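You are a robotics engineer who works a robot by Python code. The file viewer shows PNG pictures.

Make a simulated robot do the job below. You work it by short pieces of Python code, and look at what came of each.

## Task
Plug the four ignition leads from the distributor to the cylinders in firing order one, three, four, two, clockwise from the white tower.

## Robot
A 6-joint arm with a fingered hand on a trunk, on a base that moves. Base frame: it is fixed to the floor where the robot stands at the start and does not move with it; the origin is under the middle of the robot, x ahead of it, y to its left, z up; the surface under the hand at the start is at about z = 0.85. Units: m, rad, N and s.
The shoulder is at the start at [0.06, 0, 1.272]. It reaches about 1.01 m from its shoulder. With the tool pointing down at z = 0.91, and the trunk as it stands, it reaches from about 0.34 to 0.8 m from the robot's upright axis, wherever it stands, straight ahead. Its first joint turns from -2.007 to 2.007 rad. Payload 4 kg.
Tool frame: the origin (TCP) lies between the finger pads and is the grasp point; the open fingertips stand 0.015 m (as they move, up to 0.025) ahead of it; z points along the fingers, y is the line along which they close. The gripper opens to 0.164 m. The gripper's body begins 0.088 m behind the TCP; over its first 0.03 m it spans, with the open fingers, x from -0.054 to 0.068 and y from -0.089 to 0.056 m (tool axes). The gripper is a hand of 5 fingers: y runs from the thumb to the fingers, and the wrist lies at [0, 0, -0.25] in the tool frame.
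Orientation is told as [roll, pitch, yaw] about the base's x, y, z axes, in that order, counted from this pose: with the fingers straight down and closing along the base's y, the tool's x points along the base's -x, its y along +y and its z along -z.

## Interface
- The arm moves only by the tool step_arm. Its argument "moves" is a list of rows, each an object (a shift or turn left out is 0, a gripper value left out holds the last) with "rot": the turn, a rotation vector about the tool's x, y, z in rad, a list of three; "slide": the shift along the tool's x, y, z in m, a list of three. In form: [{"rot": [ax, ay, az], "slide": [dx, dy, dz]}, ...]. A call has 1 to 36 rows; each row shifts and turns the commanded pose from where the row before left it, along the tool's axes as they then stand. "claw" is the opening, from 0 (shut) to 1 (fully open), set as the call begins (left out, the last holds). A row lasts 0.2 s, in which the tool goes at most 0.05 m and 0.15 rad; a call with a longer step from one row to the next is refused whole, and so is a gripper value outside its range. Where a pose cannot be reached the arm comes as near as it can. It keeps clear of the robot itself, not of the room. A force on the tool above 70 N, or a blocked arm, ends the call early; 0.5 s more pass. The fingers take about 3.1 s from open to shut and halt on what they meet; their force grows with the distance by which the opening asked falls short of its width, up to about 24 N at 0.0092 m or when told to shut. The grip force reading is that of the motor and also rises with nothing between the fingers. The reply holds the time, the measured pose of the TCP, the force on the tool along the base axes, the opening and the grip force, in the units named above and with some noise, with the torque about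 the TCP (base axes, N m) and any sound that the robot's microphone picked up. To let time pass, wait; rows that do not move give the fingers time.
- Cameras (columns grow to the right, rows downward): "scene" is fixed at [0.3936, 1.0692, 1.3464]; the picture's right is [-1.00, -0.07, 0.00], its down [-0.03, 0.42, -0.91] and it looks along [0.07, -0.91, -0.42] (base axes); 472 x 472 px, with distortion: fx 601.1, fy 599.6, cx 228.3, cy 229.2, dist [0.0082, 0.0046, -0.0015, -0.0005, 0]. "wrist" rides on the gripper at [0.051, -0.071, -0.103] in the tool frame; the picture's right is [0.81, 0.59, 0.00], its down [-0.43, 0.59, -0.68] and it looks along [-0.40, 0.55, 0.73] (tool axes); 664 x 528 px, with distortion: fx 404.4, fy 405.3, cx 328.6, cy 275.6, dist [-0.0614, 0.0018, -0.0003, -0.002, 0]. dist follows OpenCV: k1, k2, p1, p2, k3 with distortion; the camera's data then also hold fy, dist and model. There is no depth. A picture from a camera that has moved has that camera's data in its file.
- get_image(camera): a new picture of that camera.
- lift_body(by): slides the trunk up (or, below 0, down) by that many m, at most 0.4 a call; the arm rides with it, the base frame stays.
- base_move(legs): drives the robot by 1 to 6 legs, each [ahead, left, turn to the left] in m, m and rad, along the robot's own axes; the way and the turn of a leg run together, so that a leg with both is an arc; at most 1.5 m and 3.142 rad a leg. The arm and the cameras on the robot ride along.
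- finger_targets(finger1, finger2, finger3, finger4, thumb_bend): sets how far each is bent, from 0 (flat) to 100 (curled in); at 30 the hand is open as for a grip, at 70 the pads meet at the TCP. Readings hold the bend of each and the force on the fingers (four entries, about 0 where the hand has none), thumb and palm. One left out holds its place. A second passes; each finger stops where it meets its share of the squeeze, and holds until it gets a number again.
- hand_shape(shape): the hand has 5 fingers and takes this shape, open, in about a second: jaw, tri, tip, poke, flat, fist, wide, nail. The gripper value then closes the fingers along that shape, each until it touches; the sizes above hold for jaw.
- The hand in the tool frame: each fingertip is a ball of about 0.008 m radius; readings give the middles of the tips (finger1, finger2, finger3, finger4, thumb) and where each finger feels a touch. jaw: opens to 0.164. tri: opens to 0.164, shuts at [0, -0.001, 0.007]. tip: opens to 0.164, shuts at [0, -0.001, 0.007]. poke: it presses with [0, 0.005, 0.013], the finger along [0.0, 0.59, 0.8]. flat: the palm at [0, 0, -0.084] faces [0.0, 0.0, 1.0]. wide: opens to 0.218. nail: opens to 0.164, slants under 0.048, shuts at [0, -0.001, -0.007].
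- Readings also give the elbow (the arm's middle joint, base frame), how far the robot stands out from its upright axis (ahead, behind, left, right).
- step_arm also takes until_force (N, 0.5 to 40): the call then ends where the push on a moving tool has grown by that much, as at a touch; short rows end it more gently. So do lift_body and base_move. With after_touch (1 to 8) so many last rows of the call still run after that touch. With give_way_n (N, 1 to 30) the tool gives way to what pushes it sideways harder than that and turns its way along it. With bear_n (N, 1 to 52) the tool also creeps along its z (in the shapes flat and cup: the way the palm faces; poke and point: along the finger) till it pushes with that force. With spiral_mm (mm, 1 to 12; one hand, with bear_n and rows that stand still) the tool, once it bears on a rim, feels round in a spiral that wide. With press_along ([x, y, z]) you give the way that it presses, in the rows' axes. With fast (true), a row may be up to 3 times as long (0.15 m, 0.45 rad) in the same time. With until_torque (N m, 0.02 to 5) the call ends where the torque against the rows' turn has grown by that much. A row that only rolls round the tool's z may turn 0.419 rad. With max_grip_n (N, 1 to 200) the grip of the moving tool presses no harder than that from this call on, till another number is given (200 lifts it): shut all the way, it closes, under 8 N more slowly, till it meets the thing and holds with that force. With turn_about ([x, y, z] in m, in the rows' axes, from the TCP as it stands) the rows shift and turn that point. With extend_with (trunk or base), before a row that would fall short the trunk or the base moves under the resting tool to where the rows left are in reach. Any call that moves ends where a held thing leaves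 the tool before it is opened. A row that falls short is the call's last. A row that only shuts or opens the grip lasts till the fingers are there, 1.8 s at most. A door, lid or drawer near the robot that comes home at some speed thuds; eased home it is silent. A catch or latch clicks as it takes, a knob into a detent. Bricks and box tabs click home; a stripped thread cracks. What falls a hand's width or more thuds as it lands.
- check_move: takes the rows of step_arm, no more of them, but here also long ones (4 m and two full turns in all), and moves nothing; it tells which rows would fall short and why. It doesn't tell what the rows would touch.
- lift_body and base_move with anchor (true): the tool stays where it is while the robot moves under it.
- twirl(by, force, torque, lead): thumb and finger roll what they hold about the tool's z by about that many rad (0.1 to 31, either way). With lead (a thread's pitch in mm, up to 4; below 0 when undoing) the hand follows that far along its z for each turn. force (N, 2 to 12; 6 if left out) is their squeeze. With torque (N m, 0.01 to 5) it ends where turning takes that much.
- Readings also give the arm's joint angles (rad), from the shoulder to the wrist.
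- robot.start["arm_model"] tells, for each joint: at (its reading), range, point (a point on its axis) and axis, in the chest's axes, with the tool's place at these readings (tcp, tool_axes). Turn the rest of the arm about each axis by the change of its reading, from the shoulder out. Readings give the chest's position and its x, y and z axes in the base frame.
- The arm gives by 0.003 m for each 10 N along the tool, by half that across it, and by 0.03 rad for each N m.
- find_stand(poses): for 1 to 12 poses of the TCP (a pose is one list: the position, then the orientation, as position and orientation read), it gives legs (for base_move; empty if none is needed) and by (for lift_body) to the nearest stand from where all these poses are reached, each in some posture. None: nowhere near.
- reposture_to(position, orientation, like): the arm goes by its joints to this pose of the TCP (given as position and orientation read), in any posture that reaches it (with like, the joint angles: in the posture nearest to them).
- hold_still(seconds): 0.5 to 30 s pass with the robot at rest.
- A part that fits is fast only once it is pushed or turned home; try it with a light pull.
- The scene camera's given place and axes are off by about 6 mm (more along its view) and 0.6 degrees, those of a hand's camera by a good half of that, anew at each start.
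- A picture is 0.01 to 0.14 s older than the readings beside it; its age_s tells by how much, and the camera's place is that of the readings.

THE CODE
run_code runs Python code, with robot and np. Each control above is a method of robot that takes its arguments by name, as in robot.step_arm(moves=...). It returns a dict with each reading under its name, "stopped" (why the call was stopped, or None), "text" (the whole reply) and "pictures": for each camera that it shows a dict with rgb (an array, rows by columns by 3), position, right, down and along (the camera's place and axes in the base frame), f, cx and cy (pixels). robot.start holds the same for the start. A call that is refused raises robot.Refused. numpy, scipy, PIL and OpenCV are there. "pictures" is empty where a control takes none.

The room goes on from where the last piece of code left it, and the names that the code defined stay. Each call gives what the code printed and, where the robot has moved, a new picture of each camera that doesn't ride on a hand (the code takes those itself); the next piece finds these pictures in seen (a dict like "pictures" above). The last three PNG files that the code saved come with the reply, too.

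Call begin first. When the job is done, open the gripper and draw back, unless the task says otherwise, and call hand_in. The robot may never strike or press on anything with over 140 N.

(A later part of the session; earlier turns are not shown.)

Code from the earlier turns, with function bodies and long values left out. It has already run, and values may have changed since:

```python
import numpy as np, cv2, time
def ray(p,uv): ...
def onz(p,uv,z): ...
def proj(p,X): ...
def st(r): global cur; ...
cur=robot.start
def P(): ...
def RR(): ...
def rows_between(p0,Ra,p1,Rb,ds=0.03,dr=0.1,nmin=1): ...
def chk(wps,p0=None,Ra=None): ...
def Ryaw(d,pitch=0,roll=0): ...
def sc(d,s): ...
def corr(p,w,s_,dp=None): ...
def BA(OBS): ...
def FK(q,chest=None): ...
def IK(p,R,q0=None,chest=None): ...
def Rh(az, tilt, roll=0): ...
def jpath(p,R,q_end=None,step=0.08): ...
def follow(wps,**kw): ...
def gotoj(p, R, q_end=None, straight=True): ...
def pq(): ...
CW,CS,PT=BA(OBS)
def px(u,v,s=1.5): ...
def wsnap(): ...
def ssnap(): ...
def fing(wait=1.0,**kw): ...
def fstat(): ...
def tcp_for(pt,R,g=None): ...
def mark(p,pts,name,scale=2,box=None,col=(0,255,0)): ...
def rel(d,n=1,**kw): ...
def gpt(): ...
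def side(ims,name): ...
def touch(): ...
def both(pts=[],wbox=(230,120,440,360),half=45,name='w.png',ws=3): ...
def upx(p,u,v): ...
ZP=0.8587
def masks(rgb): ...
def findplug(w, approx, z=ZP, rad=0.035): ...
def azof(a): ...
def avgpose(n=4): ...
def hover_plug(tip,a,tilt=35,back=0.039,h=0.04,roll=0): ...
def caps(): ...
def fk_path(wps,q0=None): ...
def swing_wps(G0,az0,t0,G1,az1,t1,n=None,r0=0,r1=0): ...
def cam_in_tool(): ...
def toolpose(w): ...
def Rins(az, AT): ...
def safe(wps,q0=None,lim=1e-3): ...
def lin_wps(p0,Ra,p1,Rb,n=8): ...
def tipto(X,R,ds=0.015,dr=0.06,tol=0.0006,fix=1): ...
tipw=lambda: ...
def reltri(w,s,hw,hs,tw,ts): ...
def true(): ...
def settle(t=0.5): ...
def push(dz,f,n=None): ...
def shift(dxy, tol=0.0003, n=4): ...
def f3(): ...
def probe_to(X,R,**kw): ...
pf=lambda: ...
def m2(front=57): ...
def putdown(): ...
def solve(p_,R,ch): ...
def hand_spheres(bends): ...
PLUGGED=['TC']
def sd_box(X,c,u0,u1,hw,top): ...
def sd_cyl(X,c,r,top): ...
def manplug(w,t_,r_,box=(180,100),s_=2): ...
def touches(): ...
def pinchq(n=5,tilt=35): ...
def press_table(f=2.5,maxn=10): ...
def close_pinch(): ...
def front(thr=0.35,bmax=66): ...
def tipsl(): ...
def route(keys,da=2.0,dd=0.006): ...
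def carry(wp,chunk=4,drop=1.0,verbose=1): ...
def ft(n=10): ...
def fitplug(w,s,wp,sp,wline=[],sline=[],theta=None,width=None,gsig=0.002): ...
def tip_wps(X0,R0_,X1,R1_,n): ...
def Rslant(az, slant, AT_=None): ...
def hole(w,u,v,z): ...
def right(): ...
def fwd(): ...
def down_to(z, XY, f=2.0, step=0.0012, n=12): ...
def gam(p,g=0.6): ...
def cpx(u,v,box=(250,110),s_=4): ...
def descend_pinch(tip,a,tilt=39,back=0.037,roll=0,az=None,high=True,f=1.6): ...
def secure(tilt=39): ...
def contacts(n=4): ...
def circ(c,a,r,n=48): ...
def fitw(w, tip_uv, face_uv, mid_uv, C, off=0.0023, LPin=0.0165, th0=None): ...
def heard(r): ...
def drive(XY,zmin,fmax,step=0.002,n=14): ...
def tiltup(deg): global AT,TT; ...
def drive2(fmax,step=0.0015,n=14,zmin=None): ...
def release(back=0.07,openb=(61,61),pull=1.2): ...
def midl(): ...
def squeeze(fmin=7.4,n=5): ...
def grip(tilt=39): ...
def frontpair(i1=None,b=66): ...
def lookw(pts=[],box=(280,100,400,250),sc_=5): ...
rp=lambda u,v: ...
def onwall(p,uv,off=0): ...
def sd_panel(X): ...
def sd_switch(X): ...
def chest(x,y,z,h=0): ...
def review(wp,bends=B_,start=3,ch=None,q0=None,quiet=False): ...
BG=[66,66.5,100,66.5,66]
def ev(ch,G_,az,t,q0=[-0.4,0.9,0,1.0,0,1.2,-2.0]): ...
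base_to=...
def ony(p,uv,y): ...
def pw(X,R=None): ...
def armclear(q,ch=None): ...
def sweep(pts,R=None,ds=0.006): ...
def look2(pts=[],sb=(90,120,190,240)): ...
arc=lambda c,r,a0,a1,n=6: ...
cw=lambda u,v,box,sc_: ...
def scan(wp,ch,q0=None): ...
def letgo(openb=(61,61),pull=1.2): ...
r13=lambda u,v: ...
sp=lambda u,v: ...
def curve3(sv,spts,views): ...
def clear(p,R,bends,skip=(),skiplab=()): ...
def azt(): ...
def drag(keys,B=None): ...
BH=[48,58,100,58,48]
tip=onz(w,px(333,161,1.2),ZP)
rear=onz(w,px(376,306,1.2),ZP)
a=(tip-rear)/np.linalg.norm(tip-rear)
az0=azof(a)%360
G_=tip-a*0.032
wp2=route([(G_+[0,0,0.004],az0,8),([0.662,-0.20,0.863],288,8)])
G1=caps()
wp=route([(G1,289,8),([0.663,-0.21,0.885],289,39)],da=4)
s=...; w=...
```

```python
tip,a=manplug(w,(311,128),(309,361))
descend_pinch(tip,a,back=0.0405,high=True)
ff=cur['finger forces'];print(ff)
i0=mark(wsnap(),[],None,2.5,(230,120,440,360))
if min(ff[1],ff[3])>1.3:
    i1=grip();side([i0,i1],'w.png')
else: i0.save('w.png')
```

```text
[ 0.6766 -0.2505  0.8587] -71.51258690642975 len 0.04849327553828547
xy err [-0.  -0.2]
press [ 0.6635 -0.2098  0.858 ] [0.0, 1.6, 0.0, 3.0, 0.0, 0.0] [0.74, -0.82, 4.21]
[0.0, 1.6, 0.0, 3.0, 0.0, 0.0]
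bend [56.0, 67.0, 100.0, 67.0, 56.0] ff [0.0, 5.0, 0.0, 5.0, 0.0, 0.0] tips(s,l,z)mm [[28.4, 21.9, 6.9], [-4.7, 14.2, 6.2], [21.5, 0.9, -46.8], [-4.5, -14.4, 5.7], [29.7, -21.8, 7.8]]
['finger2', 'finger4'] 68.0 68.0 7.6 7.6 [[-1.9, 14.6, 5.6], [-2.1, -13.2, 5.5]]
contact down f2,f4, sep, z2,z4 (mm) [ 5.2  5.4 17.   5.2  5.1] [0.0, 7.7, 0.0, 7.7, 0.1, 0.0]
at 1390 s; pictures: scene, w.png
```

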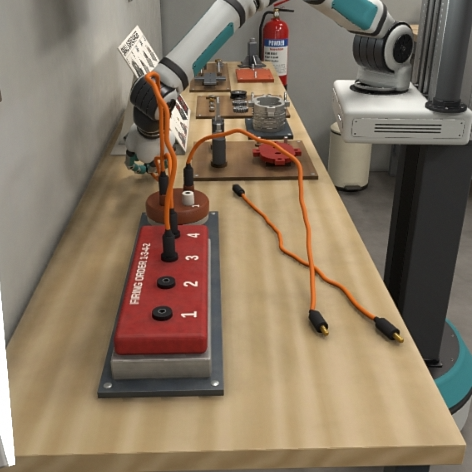

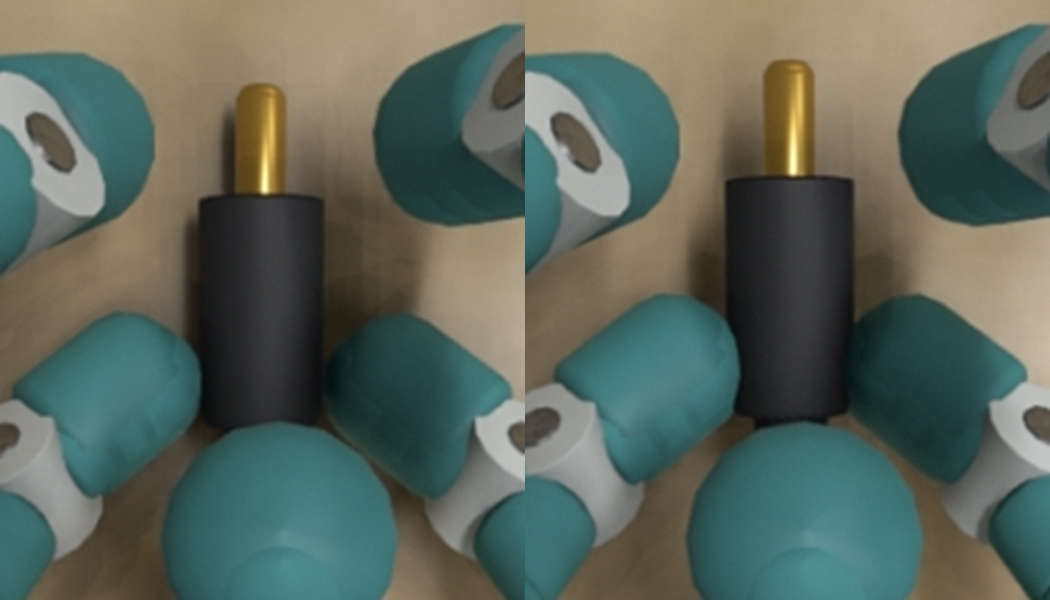

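```python
frontpair(i1)
keys=[(caps(),288.5,39),([0.66,-0.17,0.888],287,18),([0.65,-0.11,0.903],285,-15),([0.64,-0.06,0.925],287,-38),([0.625,-0.01,0.96],292,-48)]
wp=route(keys)
if review(wp,BG): ok=carry(wp,verbose=2)
print(cur['mean force'],cur['torque'],cur['chest position'])
w,s=look2(sb=(90,60,220,220))
```

```text
bend [65.0, 68.0, 100.0, 68.0, 65.0] ff [1.0, 7.2, 0.1, 7.7, 0.3, 0.0] tips(s,l,z)mm [[13.3, 10.8, 5.8], [-1.9, 14.6, 5.6], [21.5, 0.9, -46.8], [-2.1, -13.2, 5.5], [15.3, -11.5, 7.7]]
bend [65.0, 67.0, 100.0, 68.0, 66.0] ff [0.4, 7.5, 0.0, 6.8, 1.2, 0.1] tips(s,l,z)mm [[14.8, 10.0, 6.8], [-2.6, 14.3, 5.2], [21.5, 0.9, -46.8], [-3.4, -13.9, 4.6], [13.5, -10.7, 7.1]]
F [ 0.1667 -0.15   -0.2667] T [ 0.0167  0.0033 -0.01  ] sdT [0.0094 0.0125 0.0216]
contacts s,l,z [[10.8, 4.6, 10.1], [-3.6, 8.9, 5.4], [nan, nan, nan], [-3.3, -8.3, 5.1], [10.1, -4.4, 10.3]]
[[-0.7   0.9   1.32 -0.63  1.26 -1.52]
 [-0.64  0.81  1.34 -0.33  1.12 -1.7 ]
 [-0.56  0.75  1.39  0.03  0.99 -1.94]
 [-0.49  0.74  1.43  0.44  0.94 -2.25]
 [-0.44  0.78  1.42  0.82  1.02 -2.54]
 [-0.47  0.83  1.32  0.95  1.14 -2.61]]
IK err 0.0 j6 range [0.94 1.26] j7 [-2.61 -1.52] max step 0.043 panel,switch mm [ 13. 313.]
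{'table': (19.4, 'f4.tip')}
0 [ 0.665 -0.193  0.88 ] [0.4, 7.6, 0.0, 7.0, 1.3] z [5.2, 5.1] sep 28.2 l 0.2
8 [ 0.661 -0.167  0.891] [0.4, 7.5, 0.0, 7.0, 1.1] z [5.4, 5.7] sep 28.2 l 0.2
16 [ 0.657 -0.138  0.897] [0.4, 7.4, 0.0, 6.9, 1.2] z [4.8, 5.2] sep 28.2 l 0.2
24 [ 0.654 -0.11   0.904] [0.3, 7.5, 0.0, 6.9, 1.2] z [5.3, 4.5] sep 28.2 l 0.2
32 [ 0.646 -0.077  0.918] [0.3, 7.5, 0.1, 7.0, 1.1] z [5.0, 5.6] sep 28.2 l 0.2
40 [ 0.638 -0.044  0.937] [0.3, 7.4, 0.0, 6.9, 1.0] z [5.9, 4.8] sep 28.2 l 0.2
48 [ 0.626 -0.01   0.959] [0.2, 7.5, 0.1, 6.9, 1.1] z [4.5, 4.0] sep 28.2 l 0.2
[-0.11, -0.28, -0.17] [0.03, 0.01, 0.02] [0.0641, -0.4777, 1.1084]
at 1414 s; pictures: scene, w.png
```

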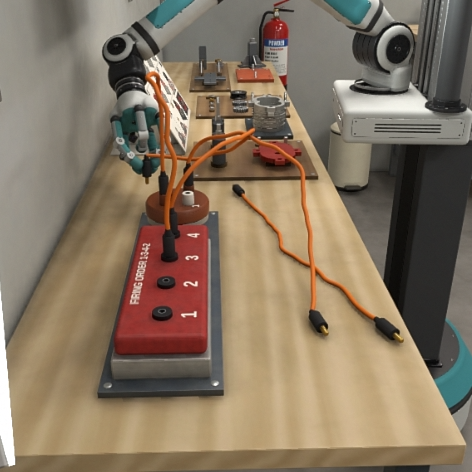

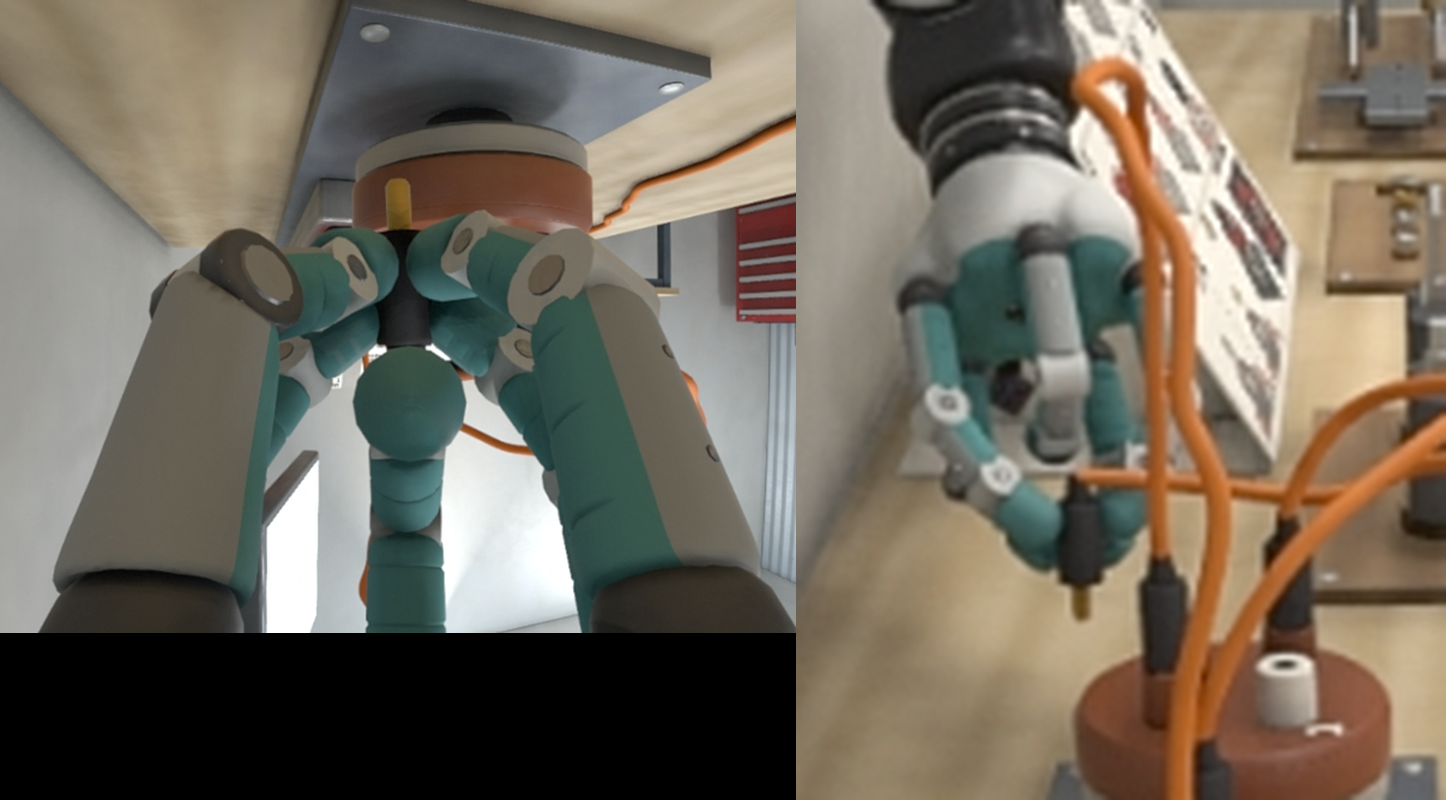

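```python
H=PT['TB'].copy()
wp=route([(caps(),292,-48),([0.607,0.02,0.984],296,-48),(PT['TB']+[0,0,0.050],299,-47)])
if review(wp,BG,quiet=True): ok=carry(wp)
print(cur['mean force'],cur['torque'],cur['chest position'],tipw()-H);pq()
w,s=both([H,tipw()],wbox=(270,60,400,280),ws=3.27)
```

```text
IK err 0.0 j6 range [1.14 1.19] j7 [-2.61 -2.54] max step 0.01 panel,switch mm [  7. 261.]
{'TB': (24.7, 'f1.tip'), 'plugTC': (8.8, 'f2.2'), 'plugTA': (22.8, 'f4.tip')}
[-0.11, -0.28, -0.17] [0.03, 0.01, 0.02] [0.0641, -0.4777, 1.1084] [ 0.0402 -0.0549 -0.0202]
q [-0.469, 0.829, 0.0, 1.33, 0.962, 1.138, -2.621]
at 1414 s; pictures: w.png
```

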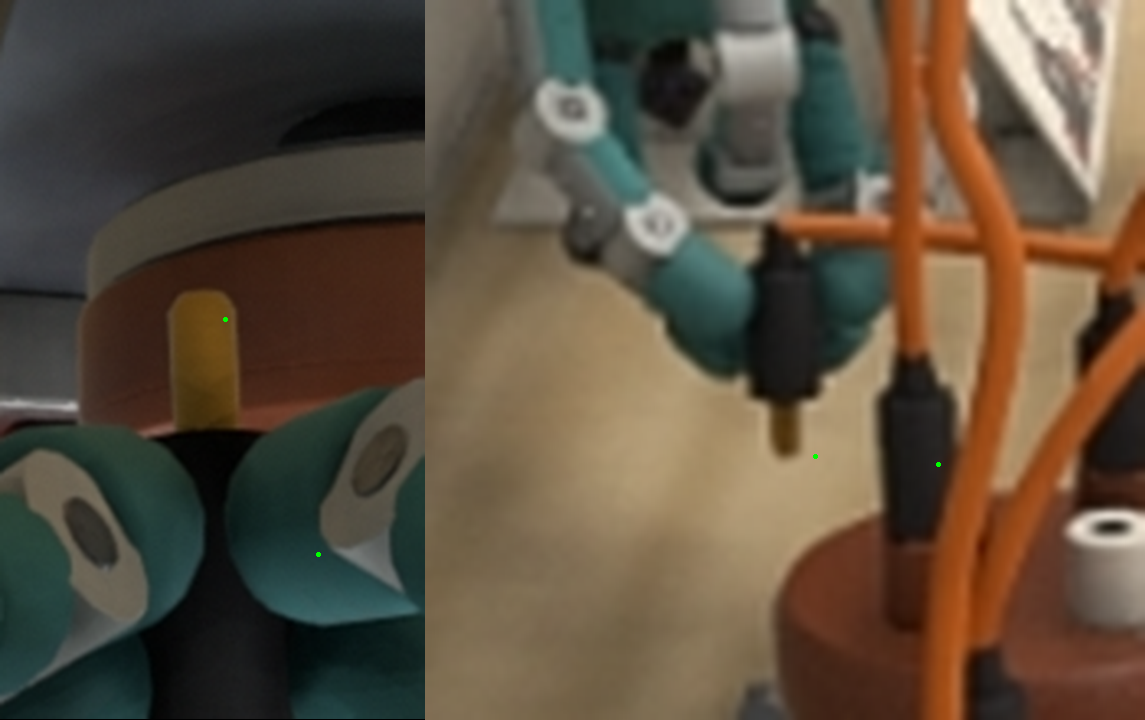

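```python
C=contacts();TT,AT=fitw(w,(203,291),(207,430),(221,700),C)
b=cur['robot x, y, heading'];base_to(b[0]-0.02,b[1],anchor=True)
r=st(robot.lift_body(by=-0.028,anchor=True));print(r['stopped']);settle();print(cur['chest position'],cur['finger forces'],caps())
R=Rins(299,AT)
wp=route([(caps(),292,-48),([0.607,0.02,0.984],296,-48)])
wp+=lin_wps(wp[-1][0],wp[-1][1],H+[0,0,0.007]-R@TT,R,8)
print([np.round(p_+R_@TT-H,3).tolist() for p_,R_ in wp[-9::2]])
if review(wp,BG,quiet=True): ok=carry(wp)
print(cur['mean force'],cur['torque'],cur['chest position'],tipw()-H);pq()
w,s=both([H,tipw()],wbox=(270,60,400,280),ws=3.27)
```

```text
tip(s,l,z)mm [26.1 -0.2 35.7] theta,phi [43.1 -2.4] pinch from tip 42.5 res [ 0.  -0.  -0.6  0.8 -0.3 -0. ]
None [0.0405, -0.478, 0.003] 1417.4
None
[0.0438, -0.4779, 1.0833] [0.3, 7.6, 0.0, 6.9, 1.2, 0.0] [ 0.6274 -0.0115  0.9589]
[[0.027, -0.028, 0.004], [0.02, -0.021, 0.005], [0.013, -0.014, 0.005], [0.007, -0.007, 0.006], [0.0, 0.0, 0.007]]
IK err 0.0 j6 range [1.21 1.29] j7 [-2.55 -2.43] max step 0.01 panel,switch mm [ 21. 258.]
{'TB': (23.9, 'f5.tip'), 'plugTC': (9.2, 'f2.2'), 'plugTA': (22.0, 'f4.tip')}
0 [0.62  0.004 0.97 ] [0.3, 7.5, 0.0, 6.8, 1.1] z [5.1, 5.2] sep 28.2 l 0.2
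4 [0.608 0.019 0.984] [0.3, 7.5, 0.1, 6.9, 1.1] z [5.0, 5.1] sep 28.2 l 0.2
8 [0.596 0.033 0.985] [0.3, 7.6, 0.0, 6.8, 1.0] z [5.1, 4.9] sep 28.2 l 0.2
12 [0.583 0.051 0.987] [0.3, 7.5, 0.0, 6.9, 1.2] z [5.5, 4.4] sep 28.2 l 0.3
[-0.29, -0.18, -0.49] [-0.01, 0.0, 0.0] [0.0437, -0.4776, 1.0833] [0.0012 0.0012 0.0079]
q [-0.565, 0.874, 0.0, 1.091, 0.864, 1.295, -2.423]
at 1424 s; pictures: scene, w.png
```

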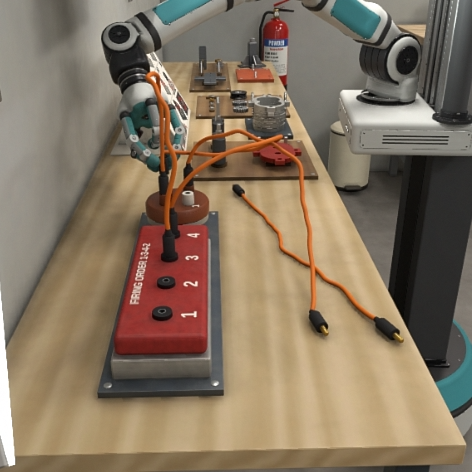

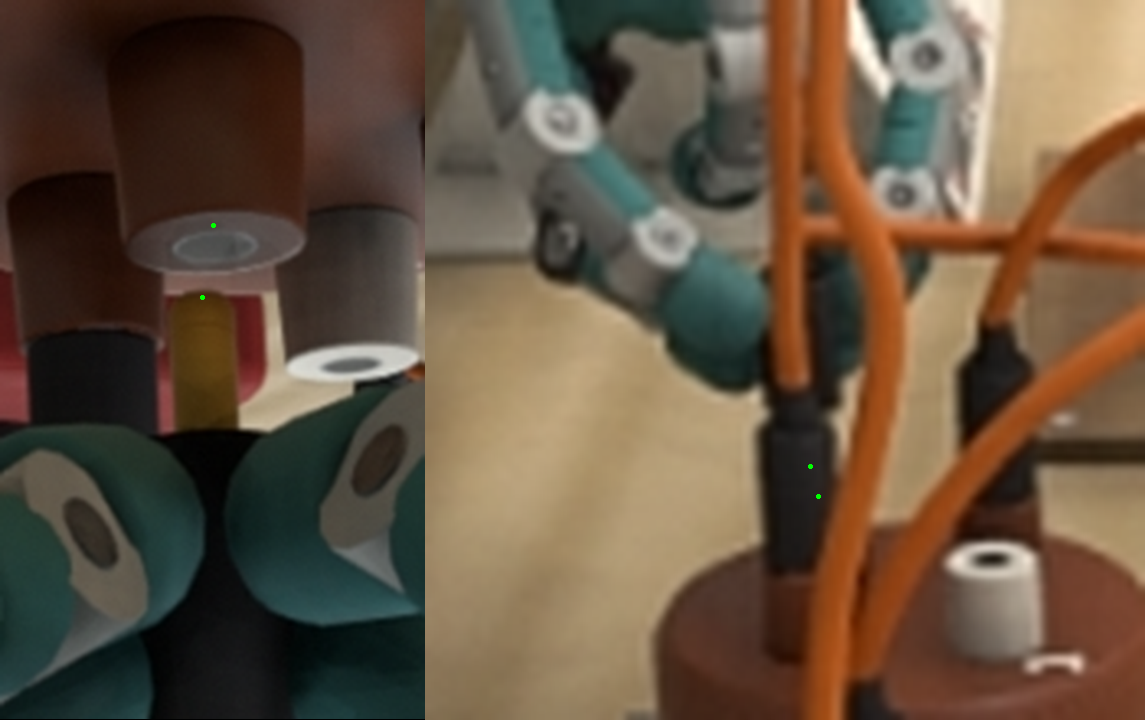

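```python
X0=tipw()+right()*0.00135
shift(X0);print(np.round((tipw()-H)*1000,1),RR()@AT)
w=lookw([H,tipw()],box=(290,100,380,220),sc_=6)
```

```text
[-0.1  0.2  6.6] [-0.0047 -0.0027 -1.    ]
at 1429 s; pictures: scene, w.png
```

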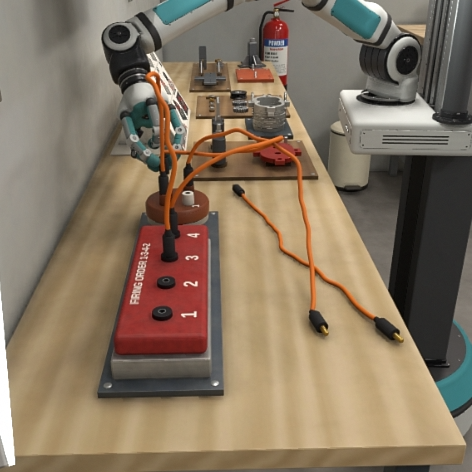

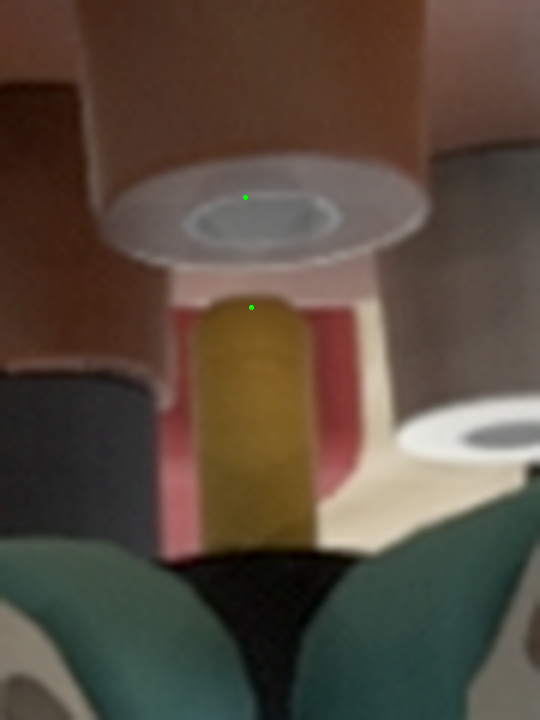

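```python
zh=0.939
X0=tipw()+right()*0.0008+fwd()*0.0007
shift(X0);down_to(zh-0.005,X0,f=1.5)
w=lookw([],box=(280,100,390,240),sc_=5)
```

```text
depth -5.3 xy [-0.3  0. ] F [0.33, -0.17, -0.7] [0.3, 7.4, 0.0, 6.9, 1.1] []
depth -2.3 xy [ 1.3 -0.2] F [0.17, -0.49, -0.1] [0.4, 7.5, 0.0, 6.7, 1.1] []
depth -1.8 xy [-0.5  0.2] F [0.1, -0.37, -0.09] [0.3, 7.4, 0.1, 6.8, 1.1] []
depth 0.2 xy [-1.4 -0.5] F [-0.4, -0.54, -0.46] [0.2, 7.5, 0.0, 7.0, 1.1] []
depth 1.5 xy [-0.4 -0.5] F [-0.05, -0.13, 0.32] [0.2, 7.6, 0.1, 6.8, 1.1] []
depth 2.1 xy [0.7 1.9] F [-1.13, -0.57, 1.54] [0.5, 8.4, 0.0, 6.8, 0.8] []
at 1442 s; pictures: scene, w.png
```

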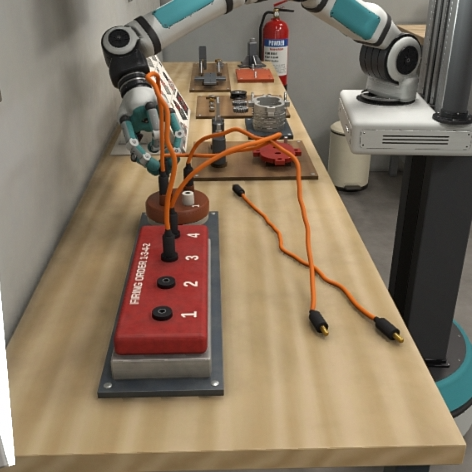

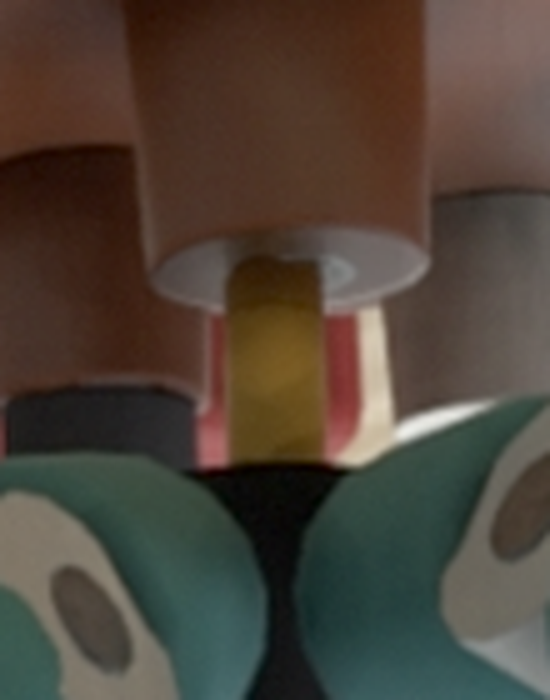

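```python
X1=tipw()+right()*0.0014
rel(right()*0.0014+[0,0,0.0008]);settle();print(cur['mean force'],np.round((tipw()-X1)*1000,1))
X0=(X1+tipw())/2
down_to(zh-0.005,X0,f=1.5,n=6)
w=lookw([],box=(280,100,390,240),sc_=5)
```

```text
[0.19, -0.43, 1.24] [0.5 0.1 0.2]
depth 2.7 xy [-0.5 -0.6] F [0.21, 0.07, -0.18] [0.4, 7.7, 0.0, 7.0, 1.1] []
depth 3.4 xy [ 0.  -0.2] F [-0.45, -0.95, 0.97] [0.4, 8.0, 0.1, 6.8, 0.8] []
depth 4.2 xy [-0.3 -1.8] F [-0.37, -0.84, 0.56] [0.5, 8.0, 0.0, 6.9, 0.9] []
depth 6.5 xy [ 1.9 -1.7] F [-0.16, -3.48, 1.7] [6.5, 7.7, 0.0, 7.6, 0.8] []
at 1448 s; pictures: scene, w.png
```

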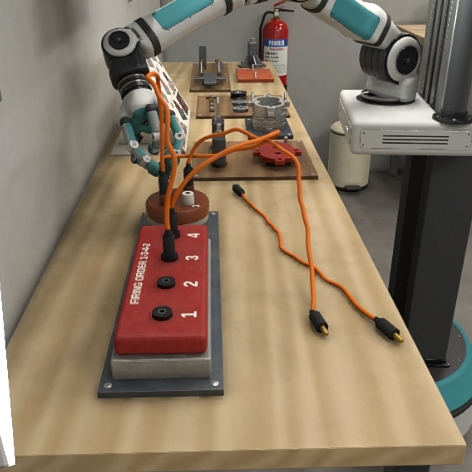

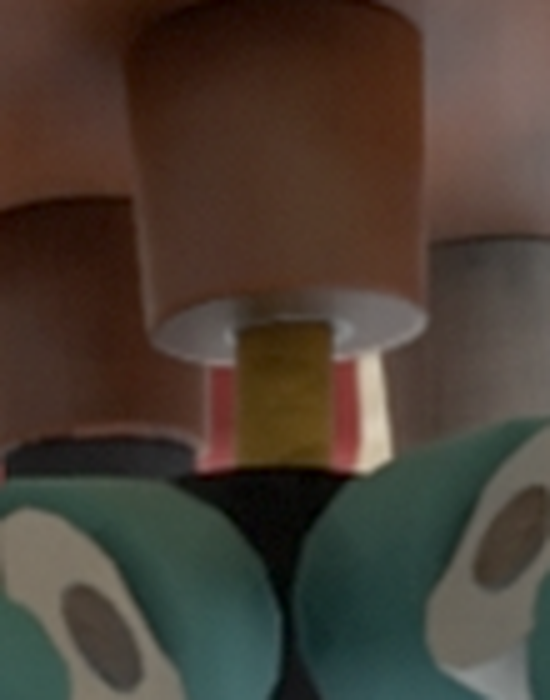

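```python
ok=drive2(7,step=0.002,n=6,zmin=zh-0.0095)
if not ok and zh-tipw()[2]>0.008 and np.linalg.norm(cur['mean force'][:2])<2:
    fing(finger1=64.5,thumb_bend=64.5,wait=0.5);true()
    tiltup(4)
    print('panel',armclear(np.array(cur['joint angles'])))
    ok=drive2(19,step=0.002,n=14,zmin=zh-0.024)
print(ok)
w=lookw([],box=(260,100,420,280),sc_=4)
```

```text
depth 5.3 xy [0.5801 0.0483] F [-0.39, -0.25, 1.64] [0.1, 8.0, 0.0, 7.3, 0.3] []
depth 7.2 xy [0.5792 0.048 ] F [-0.5, -0.8, 3.92] [0.3, 8.4, 0.0, 7.7, 0.1] []
depth 7.5 xy [0.5789 0.047 ] F [0.42, 0.05, 4.85] [0.2, 8.5, 0.1, 8.6, 0.1] []
depth 10.3 xy [0.5802 0.0475] F [-0.22, -0.64, 5.41] [0.1, 9.1, 0.1, 8.6, 0.0] []
tilted [-0.14, 0.05, 2.76] [0.1, 7.5, 0.1, 7.8, 0.0, 0.0] [-0.0011  0.0003 -0.0021]
panel (np.float64(0.026048008688566757), np.float64(0.2640101696152833))
depth 11.8 xy [0.5794 0.0469] F [-0.57, 0.49, 4.34] [0.0, 8.4, 0.0, 8.3, 0.0] []
depth 13.1 xy [0.5792 0.0473] F [-0.71, -0.01, 7.04] [0.0, 9.1, 0.1, 8.7, 0.1] []
depth 14.5 xy [0.5791 0.0473] F [-0.23, -0.27, 8.63] [0.0, 9.3, 0.0, 9.2, 0.1] []
depth 15.0 xy [0.58  0.048] F [0.16, -0.7, 10.48] [0.0, 9.7, 0.0, 9.6, 0.1] []
depth 16.8 xy [0.5797 0.0474] F [-0.62, -1.23, 12.58] [0.1, 10.6, 0.0, 9.4, 0.0] []
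depth 19.7 xy [0.5799 0.0474] F [-0.45, -0.45, 10.14] [0.0, 9.5, 0.1, 8.8, 0.0] ['heard: snap']
True
at 1462 s; pictures: scene, w.png
```

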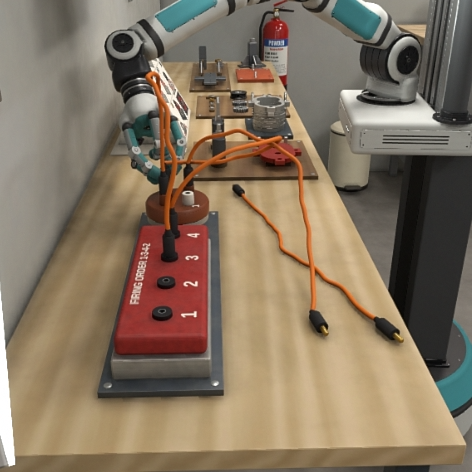

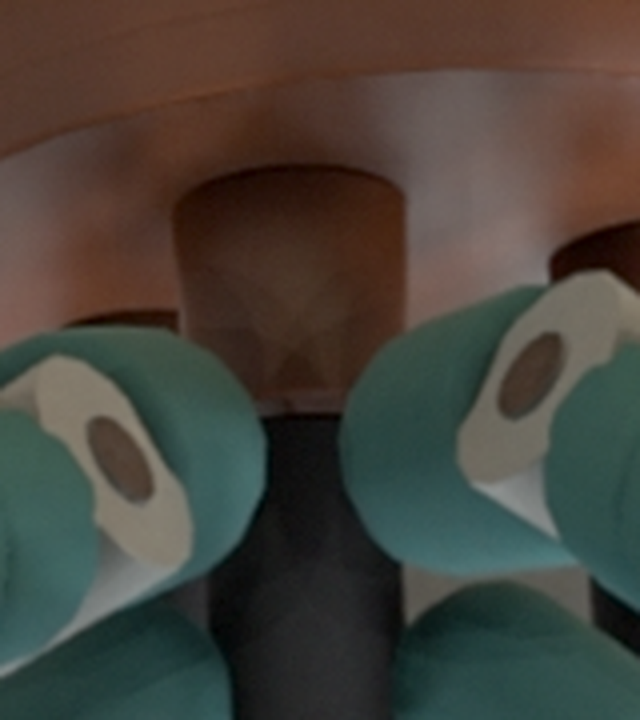

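```python
i1=letgo((64,62.5),1.5)
PLUGGED.append('TB')
r=rel(-fwd()*0.012+[0,0,0.003],4,until_force=5);print(r['stopped']);settle()
a_,t_=azt();print(a_,t_,caps())
wp=route([(caps(),a_,t_),([0.602,0.005,0.962],296,-45),([0.615,-0.04,0.945],290,-43),([0.60,-0.09,0.93],285,-30)])
if review(wp,[64.5,64,100,62.5,64.5],0):
    r=follow(wp,until_force=5);settle()
w=wsnap();s=ssnap()
side([i1,mark(gam(s,0.8),[],None,4,(120,50,330,270))],'w.png')
```

```text
pull [0.85, 1.05, -2.99] []
[0.0, 0.1, 0.0, 0.0, 0.0, 0.0] [0.26, -1.63, 0.25]
None
298.80069116616335 -42.94333177762204 [0.5859 0.0432 0.9715]
[[-0.56  0.85  1.15  0.81  1.22 -2.46]
 [-0.52  0.83  1.21  0.85  1.21 -2.51]
 [-0.48  0.8   1.28  0.86  1.18 -2.53]
 [-0.45  0.77  1.36  0.86  1.13 -2.55]
 [-0.44  0.7   1.45  0.78  1.05 -2.49]
 [-0.45  0.63  1.53  0.66  0.98 -2.4 ]]
IK err 0.0 j6 range [0.97 1.22] j7 [-2.55 -2.38] max step 0.024 panel,switch mm [ 26. 271.]
{'plugTB': (5.7, 'f2.tip'), 'plugTC': (12.1, 'f2.tip'), 'TB': (18.1, 'f1.tip'), 'cap': (23.7, 'f1.tip')}
at 1477 s; pictures: scene, w.png
```

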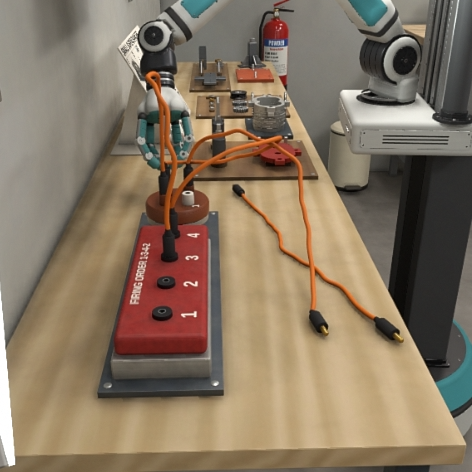

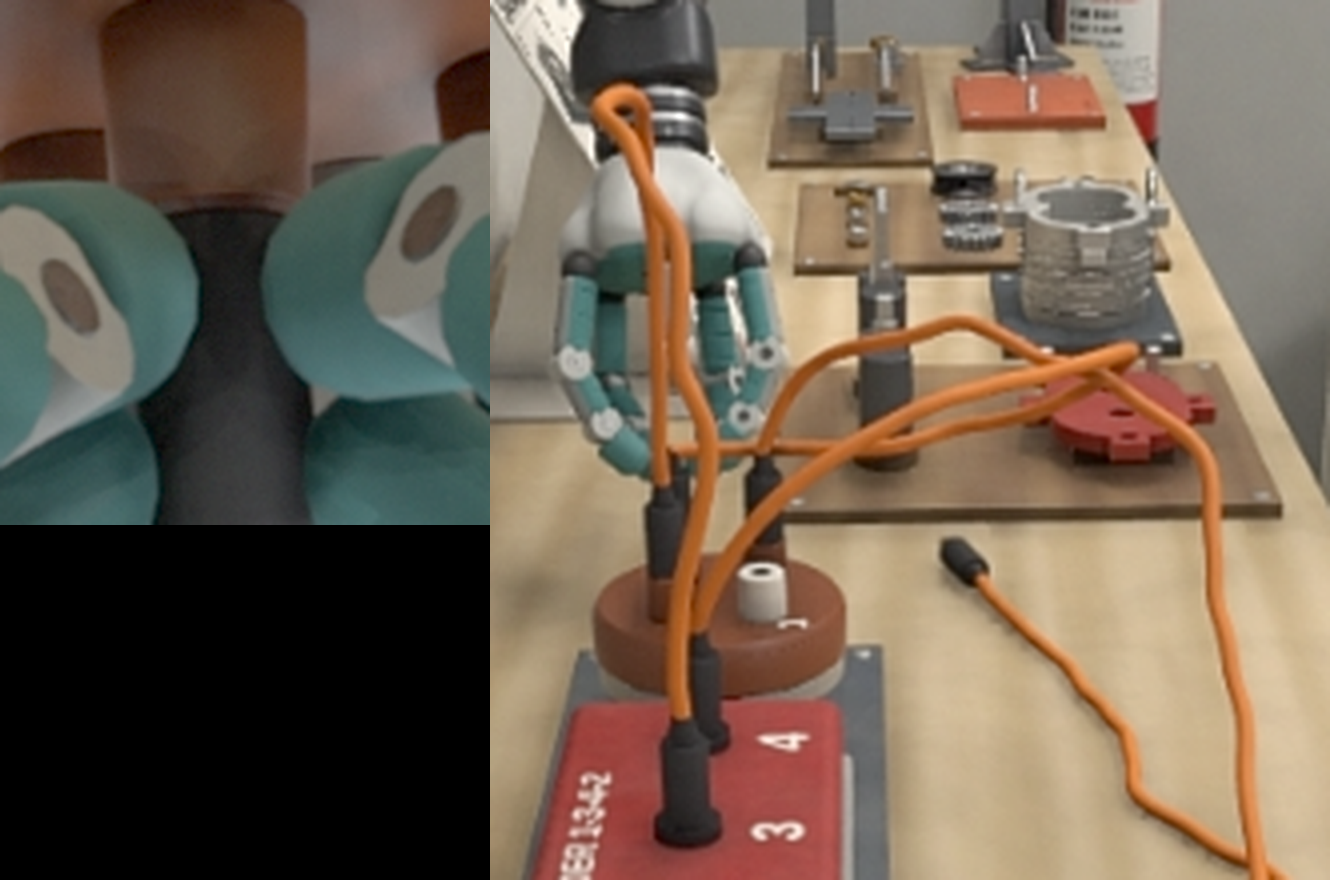

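```python
BO=[64.5,64,100,62.5,64.5]
wp=route([(caps(),285,-30),([0.56,-0.10,0.93],275,-8),([0.47,-0.115,0.95],260,0),([0.44,-0.12,1.14],240,0)],da=4,dd=0.015)
if review(wp,BO,0):
    r=follow(wp);settle()
    r=st(robot.lift_body(by=0.12,anchor=True));print(r['stopped']);settle();print(cur['chest position'],P());pq()
    base_to(-0.04,-0.48);settle();print(P())
    base_to(-0.04,-0.12);settle();print(P(),cur['chest position']);pq()
    fing(finger1=35,thumb_bend=35,finger2=50,finger4=50,wait=0.5);true()
w=wsnap();mark(gam(w,0.8),[],'w.png',1.5)
```

```text
[[-0.48  0.59  1.57  0.56  0.93 -2.28]
 [-0.63  0.52  1.62  0.15  0.93 -1.74]
 [-0.73  0.39  1.78  0.03  0.95 -1.39]
 [-0.78  0.27  1.8   0.    1.07 -1.16]
 [-0.8   0.18  1.73  0.    1.23 -1.01]
 [-0.81  0.12  1.62  0.    1.4  -0.86]]
IK err 0.0 j6 range [0.9 1.4] j7 [-2.28 -0.86] max step 0.111 panel,switch mm [ 35. 388.]
{}
None
[0.0435, -0.4772, 1.2008] [ 0.4382 -0.1239  1.1466]
q [-0.812, 0.194, 0.0, 1.829, -0.002, 1.114, -0.869]
None [-0.0343, -0.4762, -0.002] 1487.6
[ 0.3619 -0.128   1.148 ]
None [-0.042, -0.1294, 0.0] 1490.7
[0.3545 0.228  1.1462] [-0.0401, -0.1254, 1.1994]
q [-0.812, 0.192, 0.0, 1.827, -0.002, 1.115, -0.869]
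at 1493 s; pictures: scene, w.png
```

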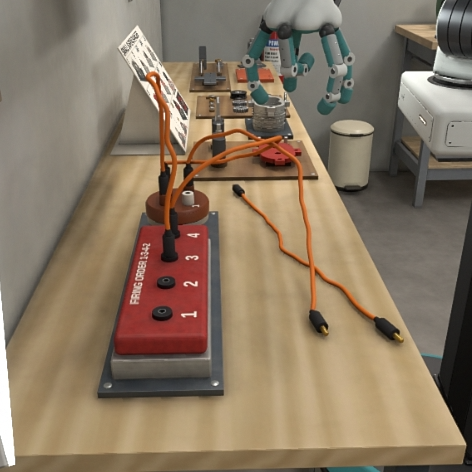

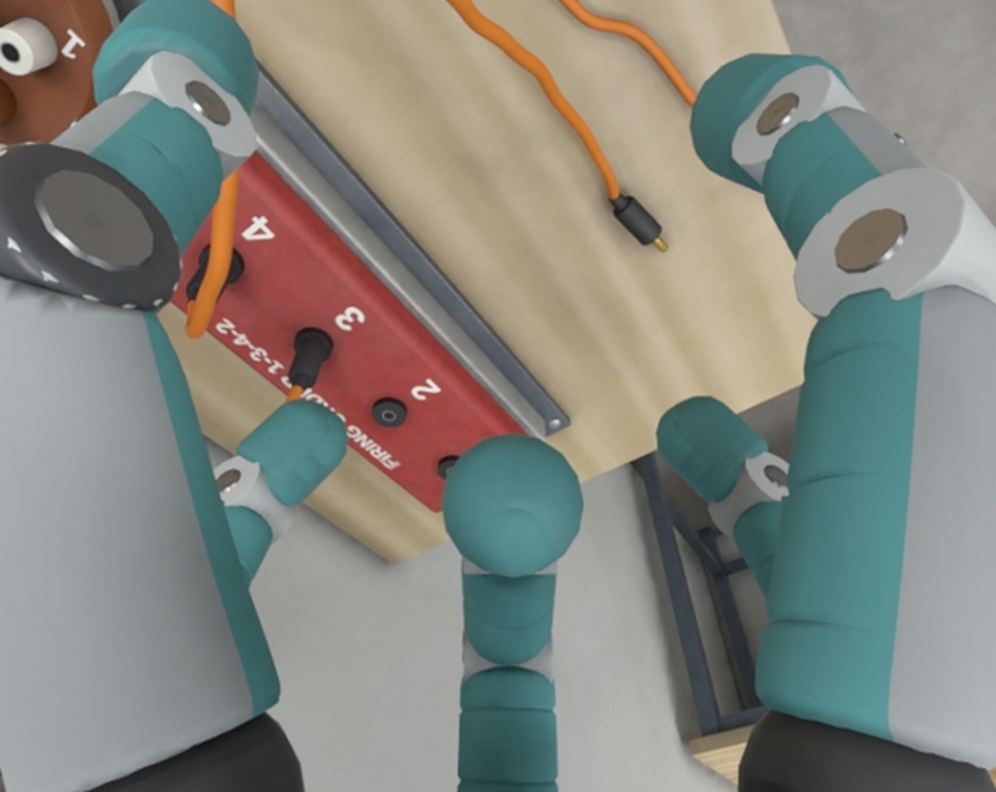

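```python
B2=[35,50,100,50,35]
VS=[]
for G_ in ([0.36,0.12,1.13],[0.44,0.12,1.13]):
    a_,t_=azt();wp=route([(caps(),a_,t_),(G_,275,20)],da=4,dd=0.02)
    if review(wp,B2,0,quiet=True): follow(wp);settle();VS.append(wsnap())
s=ssnap()
mark(gam(VS[0],0.8),[],'w1.png',1.5);mark(gam(VS[1],0.8),[],'w2.png',1.5);mark(gam(s,0.8),[],'s.png',5,(140,100,340,260))
```

```text
IK err 0.0 j6 range [1.16 1.29] j7 [-1.4  -0.94] max step 0.07 panel,switch mm [181. 305.]
{}
IK err 0.0 j6 range [1.3  1.31] j7 [-1.51 -1.41] max step 0.041 panel,switch mm [109. 260.]
{}
at 1498 s; pictures: scene, w1.png, w2.png, s.png
```

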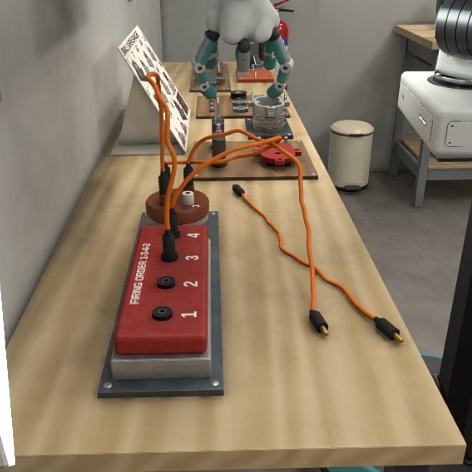

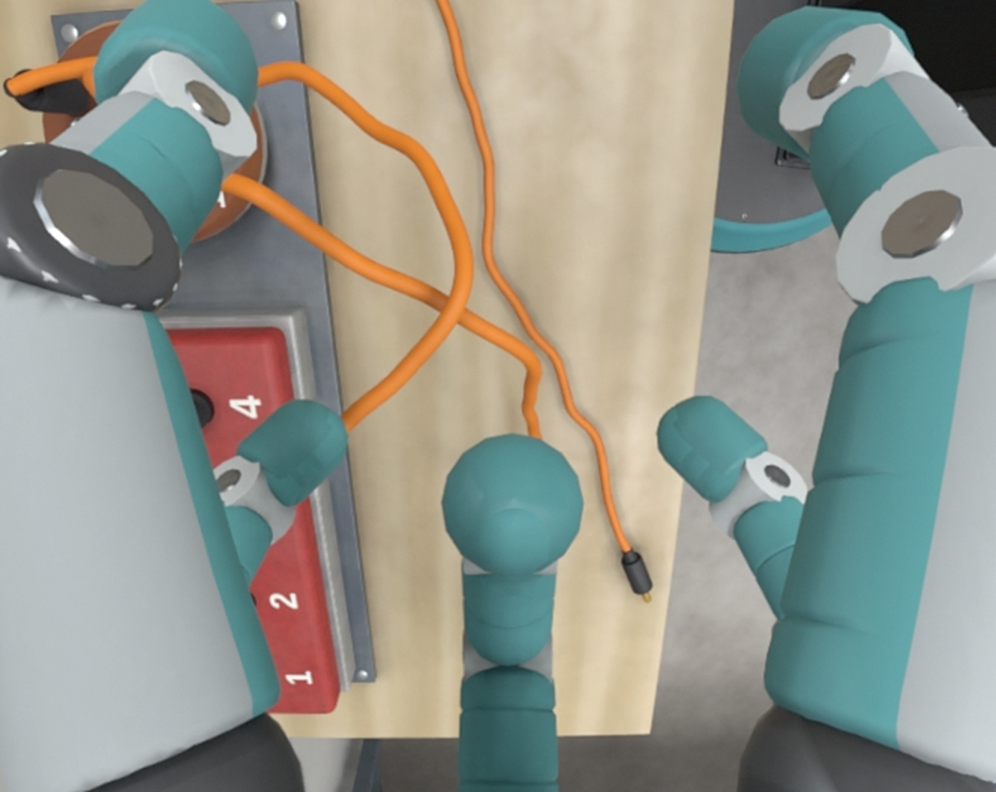

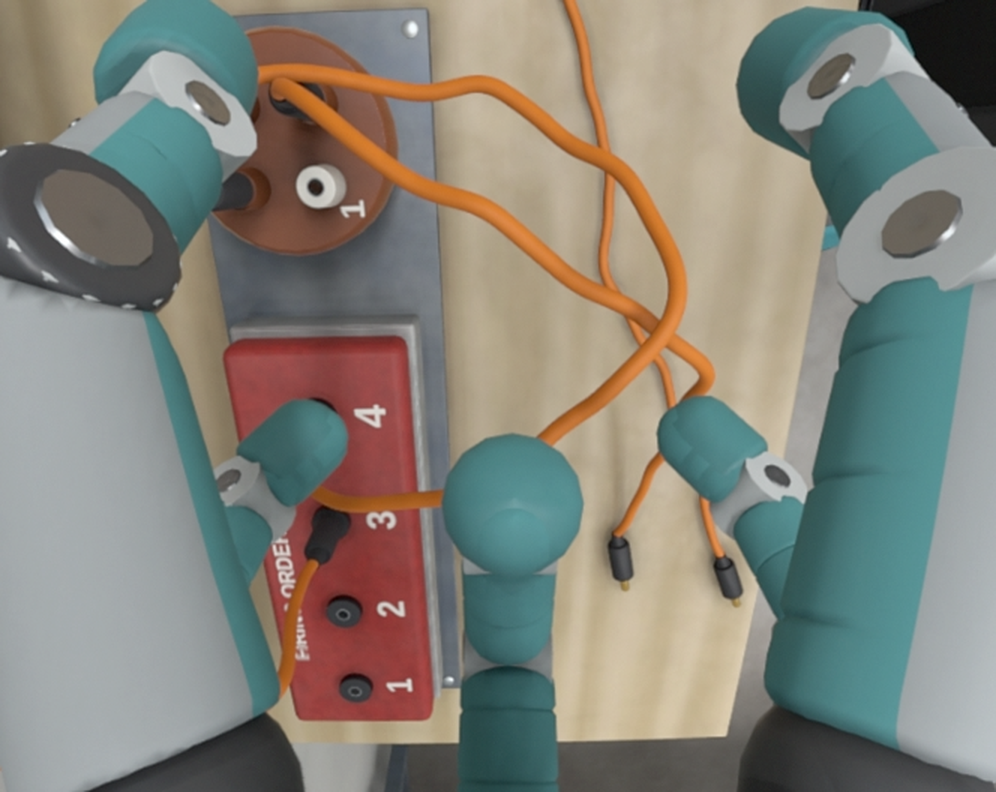

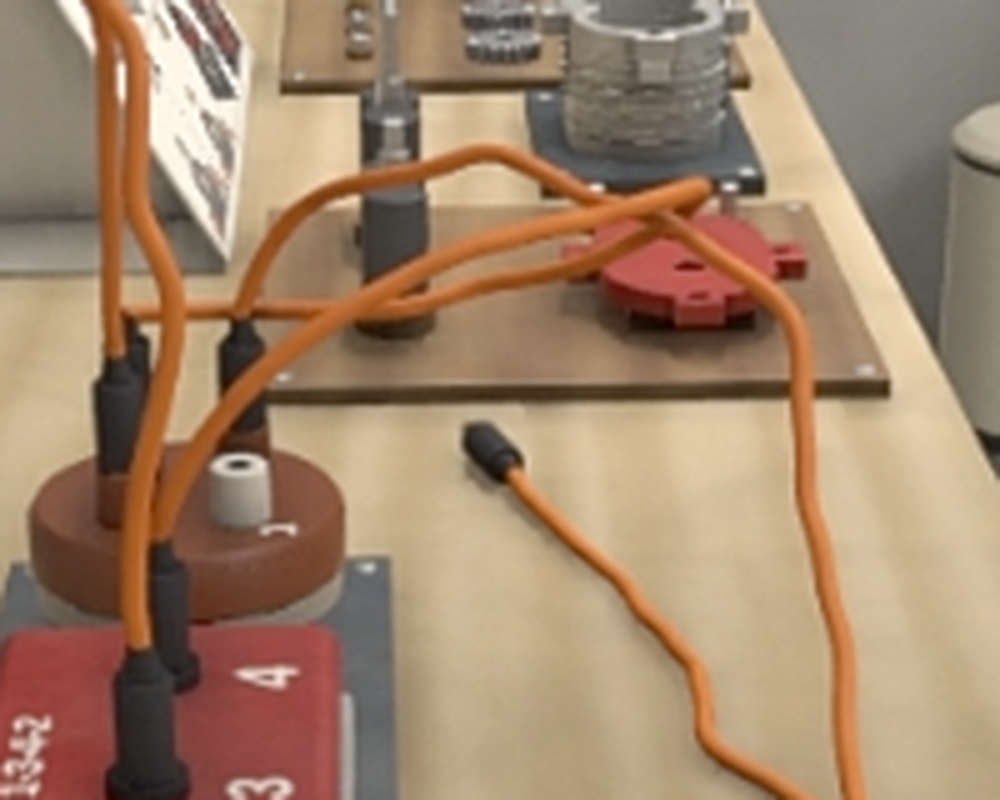

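```python
def dens(poly): 
    poly=np.array(poly,float);return np.vstack([np.linspace(poly[i],poly[i+1],30) for i in range(len(poly)-1)])
def curve3(sv,spts,views,t0=0.1,t1=0.6):
    out=[]
    for uv in spts:
        o,d=ray(sv,uv);ts=np.linspace(t0,t1,801);X=o+ts[:,None]*d;cost=np.zeros(len(ts))
        for v_,poly in views:
            U=proj(v_,X);dd=np.linalg.norm(U[:,None]-dens(poly)[None],axis=2).min(1);cost+=np.minimum(dd,30)**2
        i=cost.argmin();out.append(np.r_[X[i],np.sqrt(cost[i])])
    return np.array(out)
cC2=[px(*u) for u in [(265,75),(340,78),(420,92),(485,85),(550,130),(610,162),(650,210),(678,275),(675,315),(645,358),(600,400),(548,440)]]
cCs=[cw(*u,(140,100),5) for u in [(130,313),(300,308),(410,307),(490,280),(580,268),(650,235),(695,205),(703,187),(650,200),(560,225),(460,253),(380,290)]]
Cc=curve3(VS[0],[px(*u) for u in [(295,70),(380,132),(415,152),(448,205),(465,265),(452,315),(405,372),(350,420)]],[(VS[1],cC2),(s,cCs)]);print(Cc)
cA2=[px(*u) for u in [(280,88),(350,135),(420,188),(480,207),(570,280),(640,315),(705,368),(700,395)]]
cAs=[cw(*u,(140,100),5) for u in [(243,315),(280,230),(330,188),(420,168),(485,150),(600,200),(700,245),(790,315),(802,400),(808,500)]]
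print(curve3(VS[0],[px(*u) for u in [(235,185),(350,260),(430,295),(530,360)]],[(VS[1],cA2),(s,cAs)]))
for nm,t_,b_ in [('Bl',(648,599),(630,552))]: print(nm,onz(VS[0],px(*t_),ZP),onz(VS[0],px(*b_),ZP))
print('Al',onz(VS[1],px(625,588),ZP),onz(VS[1],px(619,537),ZP))
print('table corners',onz(VS[0],px(650,733),0.85),onz(VS[0],px(300,738),0.85),onz(VS[0],px(735,0),0.85))
```

```text
[[0.4496 0.0375 0.9922 0.3145]
 [0.4089 0.0593 1.0255 0.2949]
 [0.3967 0.0651 1.0186 1.0278]
 [0.3822 0.0822 1.0335 0.9246]
 [0.3741 0.1011 1.0479 0.9716]
 [0.3774 0.1185 1.0522 0.2108]
 [0.3931 0.1403 1.0554 0.4371]
 [0.4132 0.1608 1.0562 1.207 ]]
[[0.4528 0.08   1.0518 0.6239]
 [0.4149 0.1027 1.0475 1.7364]
 [0.3869 0.1151 1.0373 1.16  ]
 [0.3444 0.1441 1.016  1.3246]]
Bl [0.2072 0.3943 0.8587] [0.2312 0.348  0.8587]
Al [0.3057 0.3847 0.8587] [0.3195 0.3347 0.8587]
table corners [0.1689 0.5657 0.85  ] [0.5123 0.6016 0.85  ] [ 0.23   -0.0393  0.85  ]
at 1498 s; pictures: none, as the robot has not moved
```

```python
fing(finger1=61,thumb_bend=61,finger2=60,finger4=60,wait=0.8);true()
B3=[61,60,100,60,61]
a_,t_=azt();wp=route([(caps(),a_,t_),([0.407,0.155,1.10],226,30)],da=4,dd=0.02)
wp2=route([([0.407,0.155,1.10],226,30),([0.407,0.155,1.04],226,30)])
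if review(wp+wp2,B3,0,quiet=True):
    follow(wp);settle()
w=wsnap();s=ssnap()
side([mark(gam(w,0.8),[[0.407,0.155,1.056]],None,1.2),mark(gam(s,0.8),[[0.407,0.155,1.056],caps()],None,3.5,(170,60,340,230))],'w.png')
```

```text
IK err 0.0333 j6 range [1.34 1.41] j7 [-1.43 -0.74] max step 0.063 panel,switch mm [119. 203.]
{}
at 1500 s; pictures: scene, w.png
```

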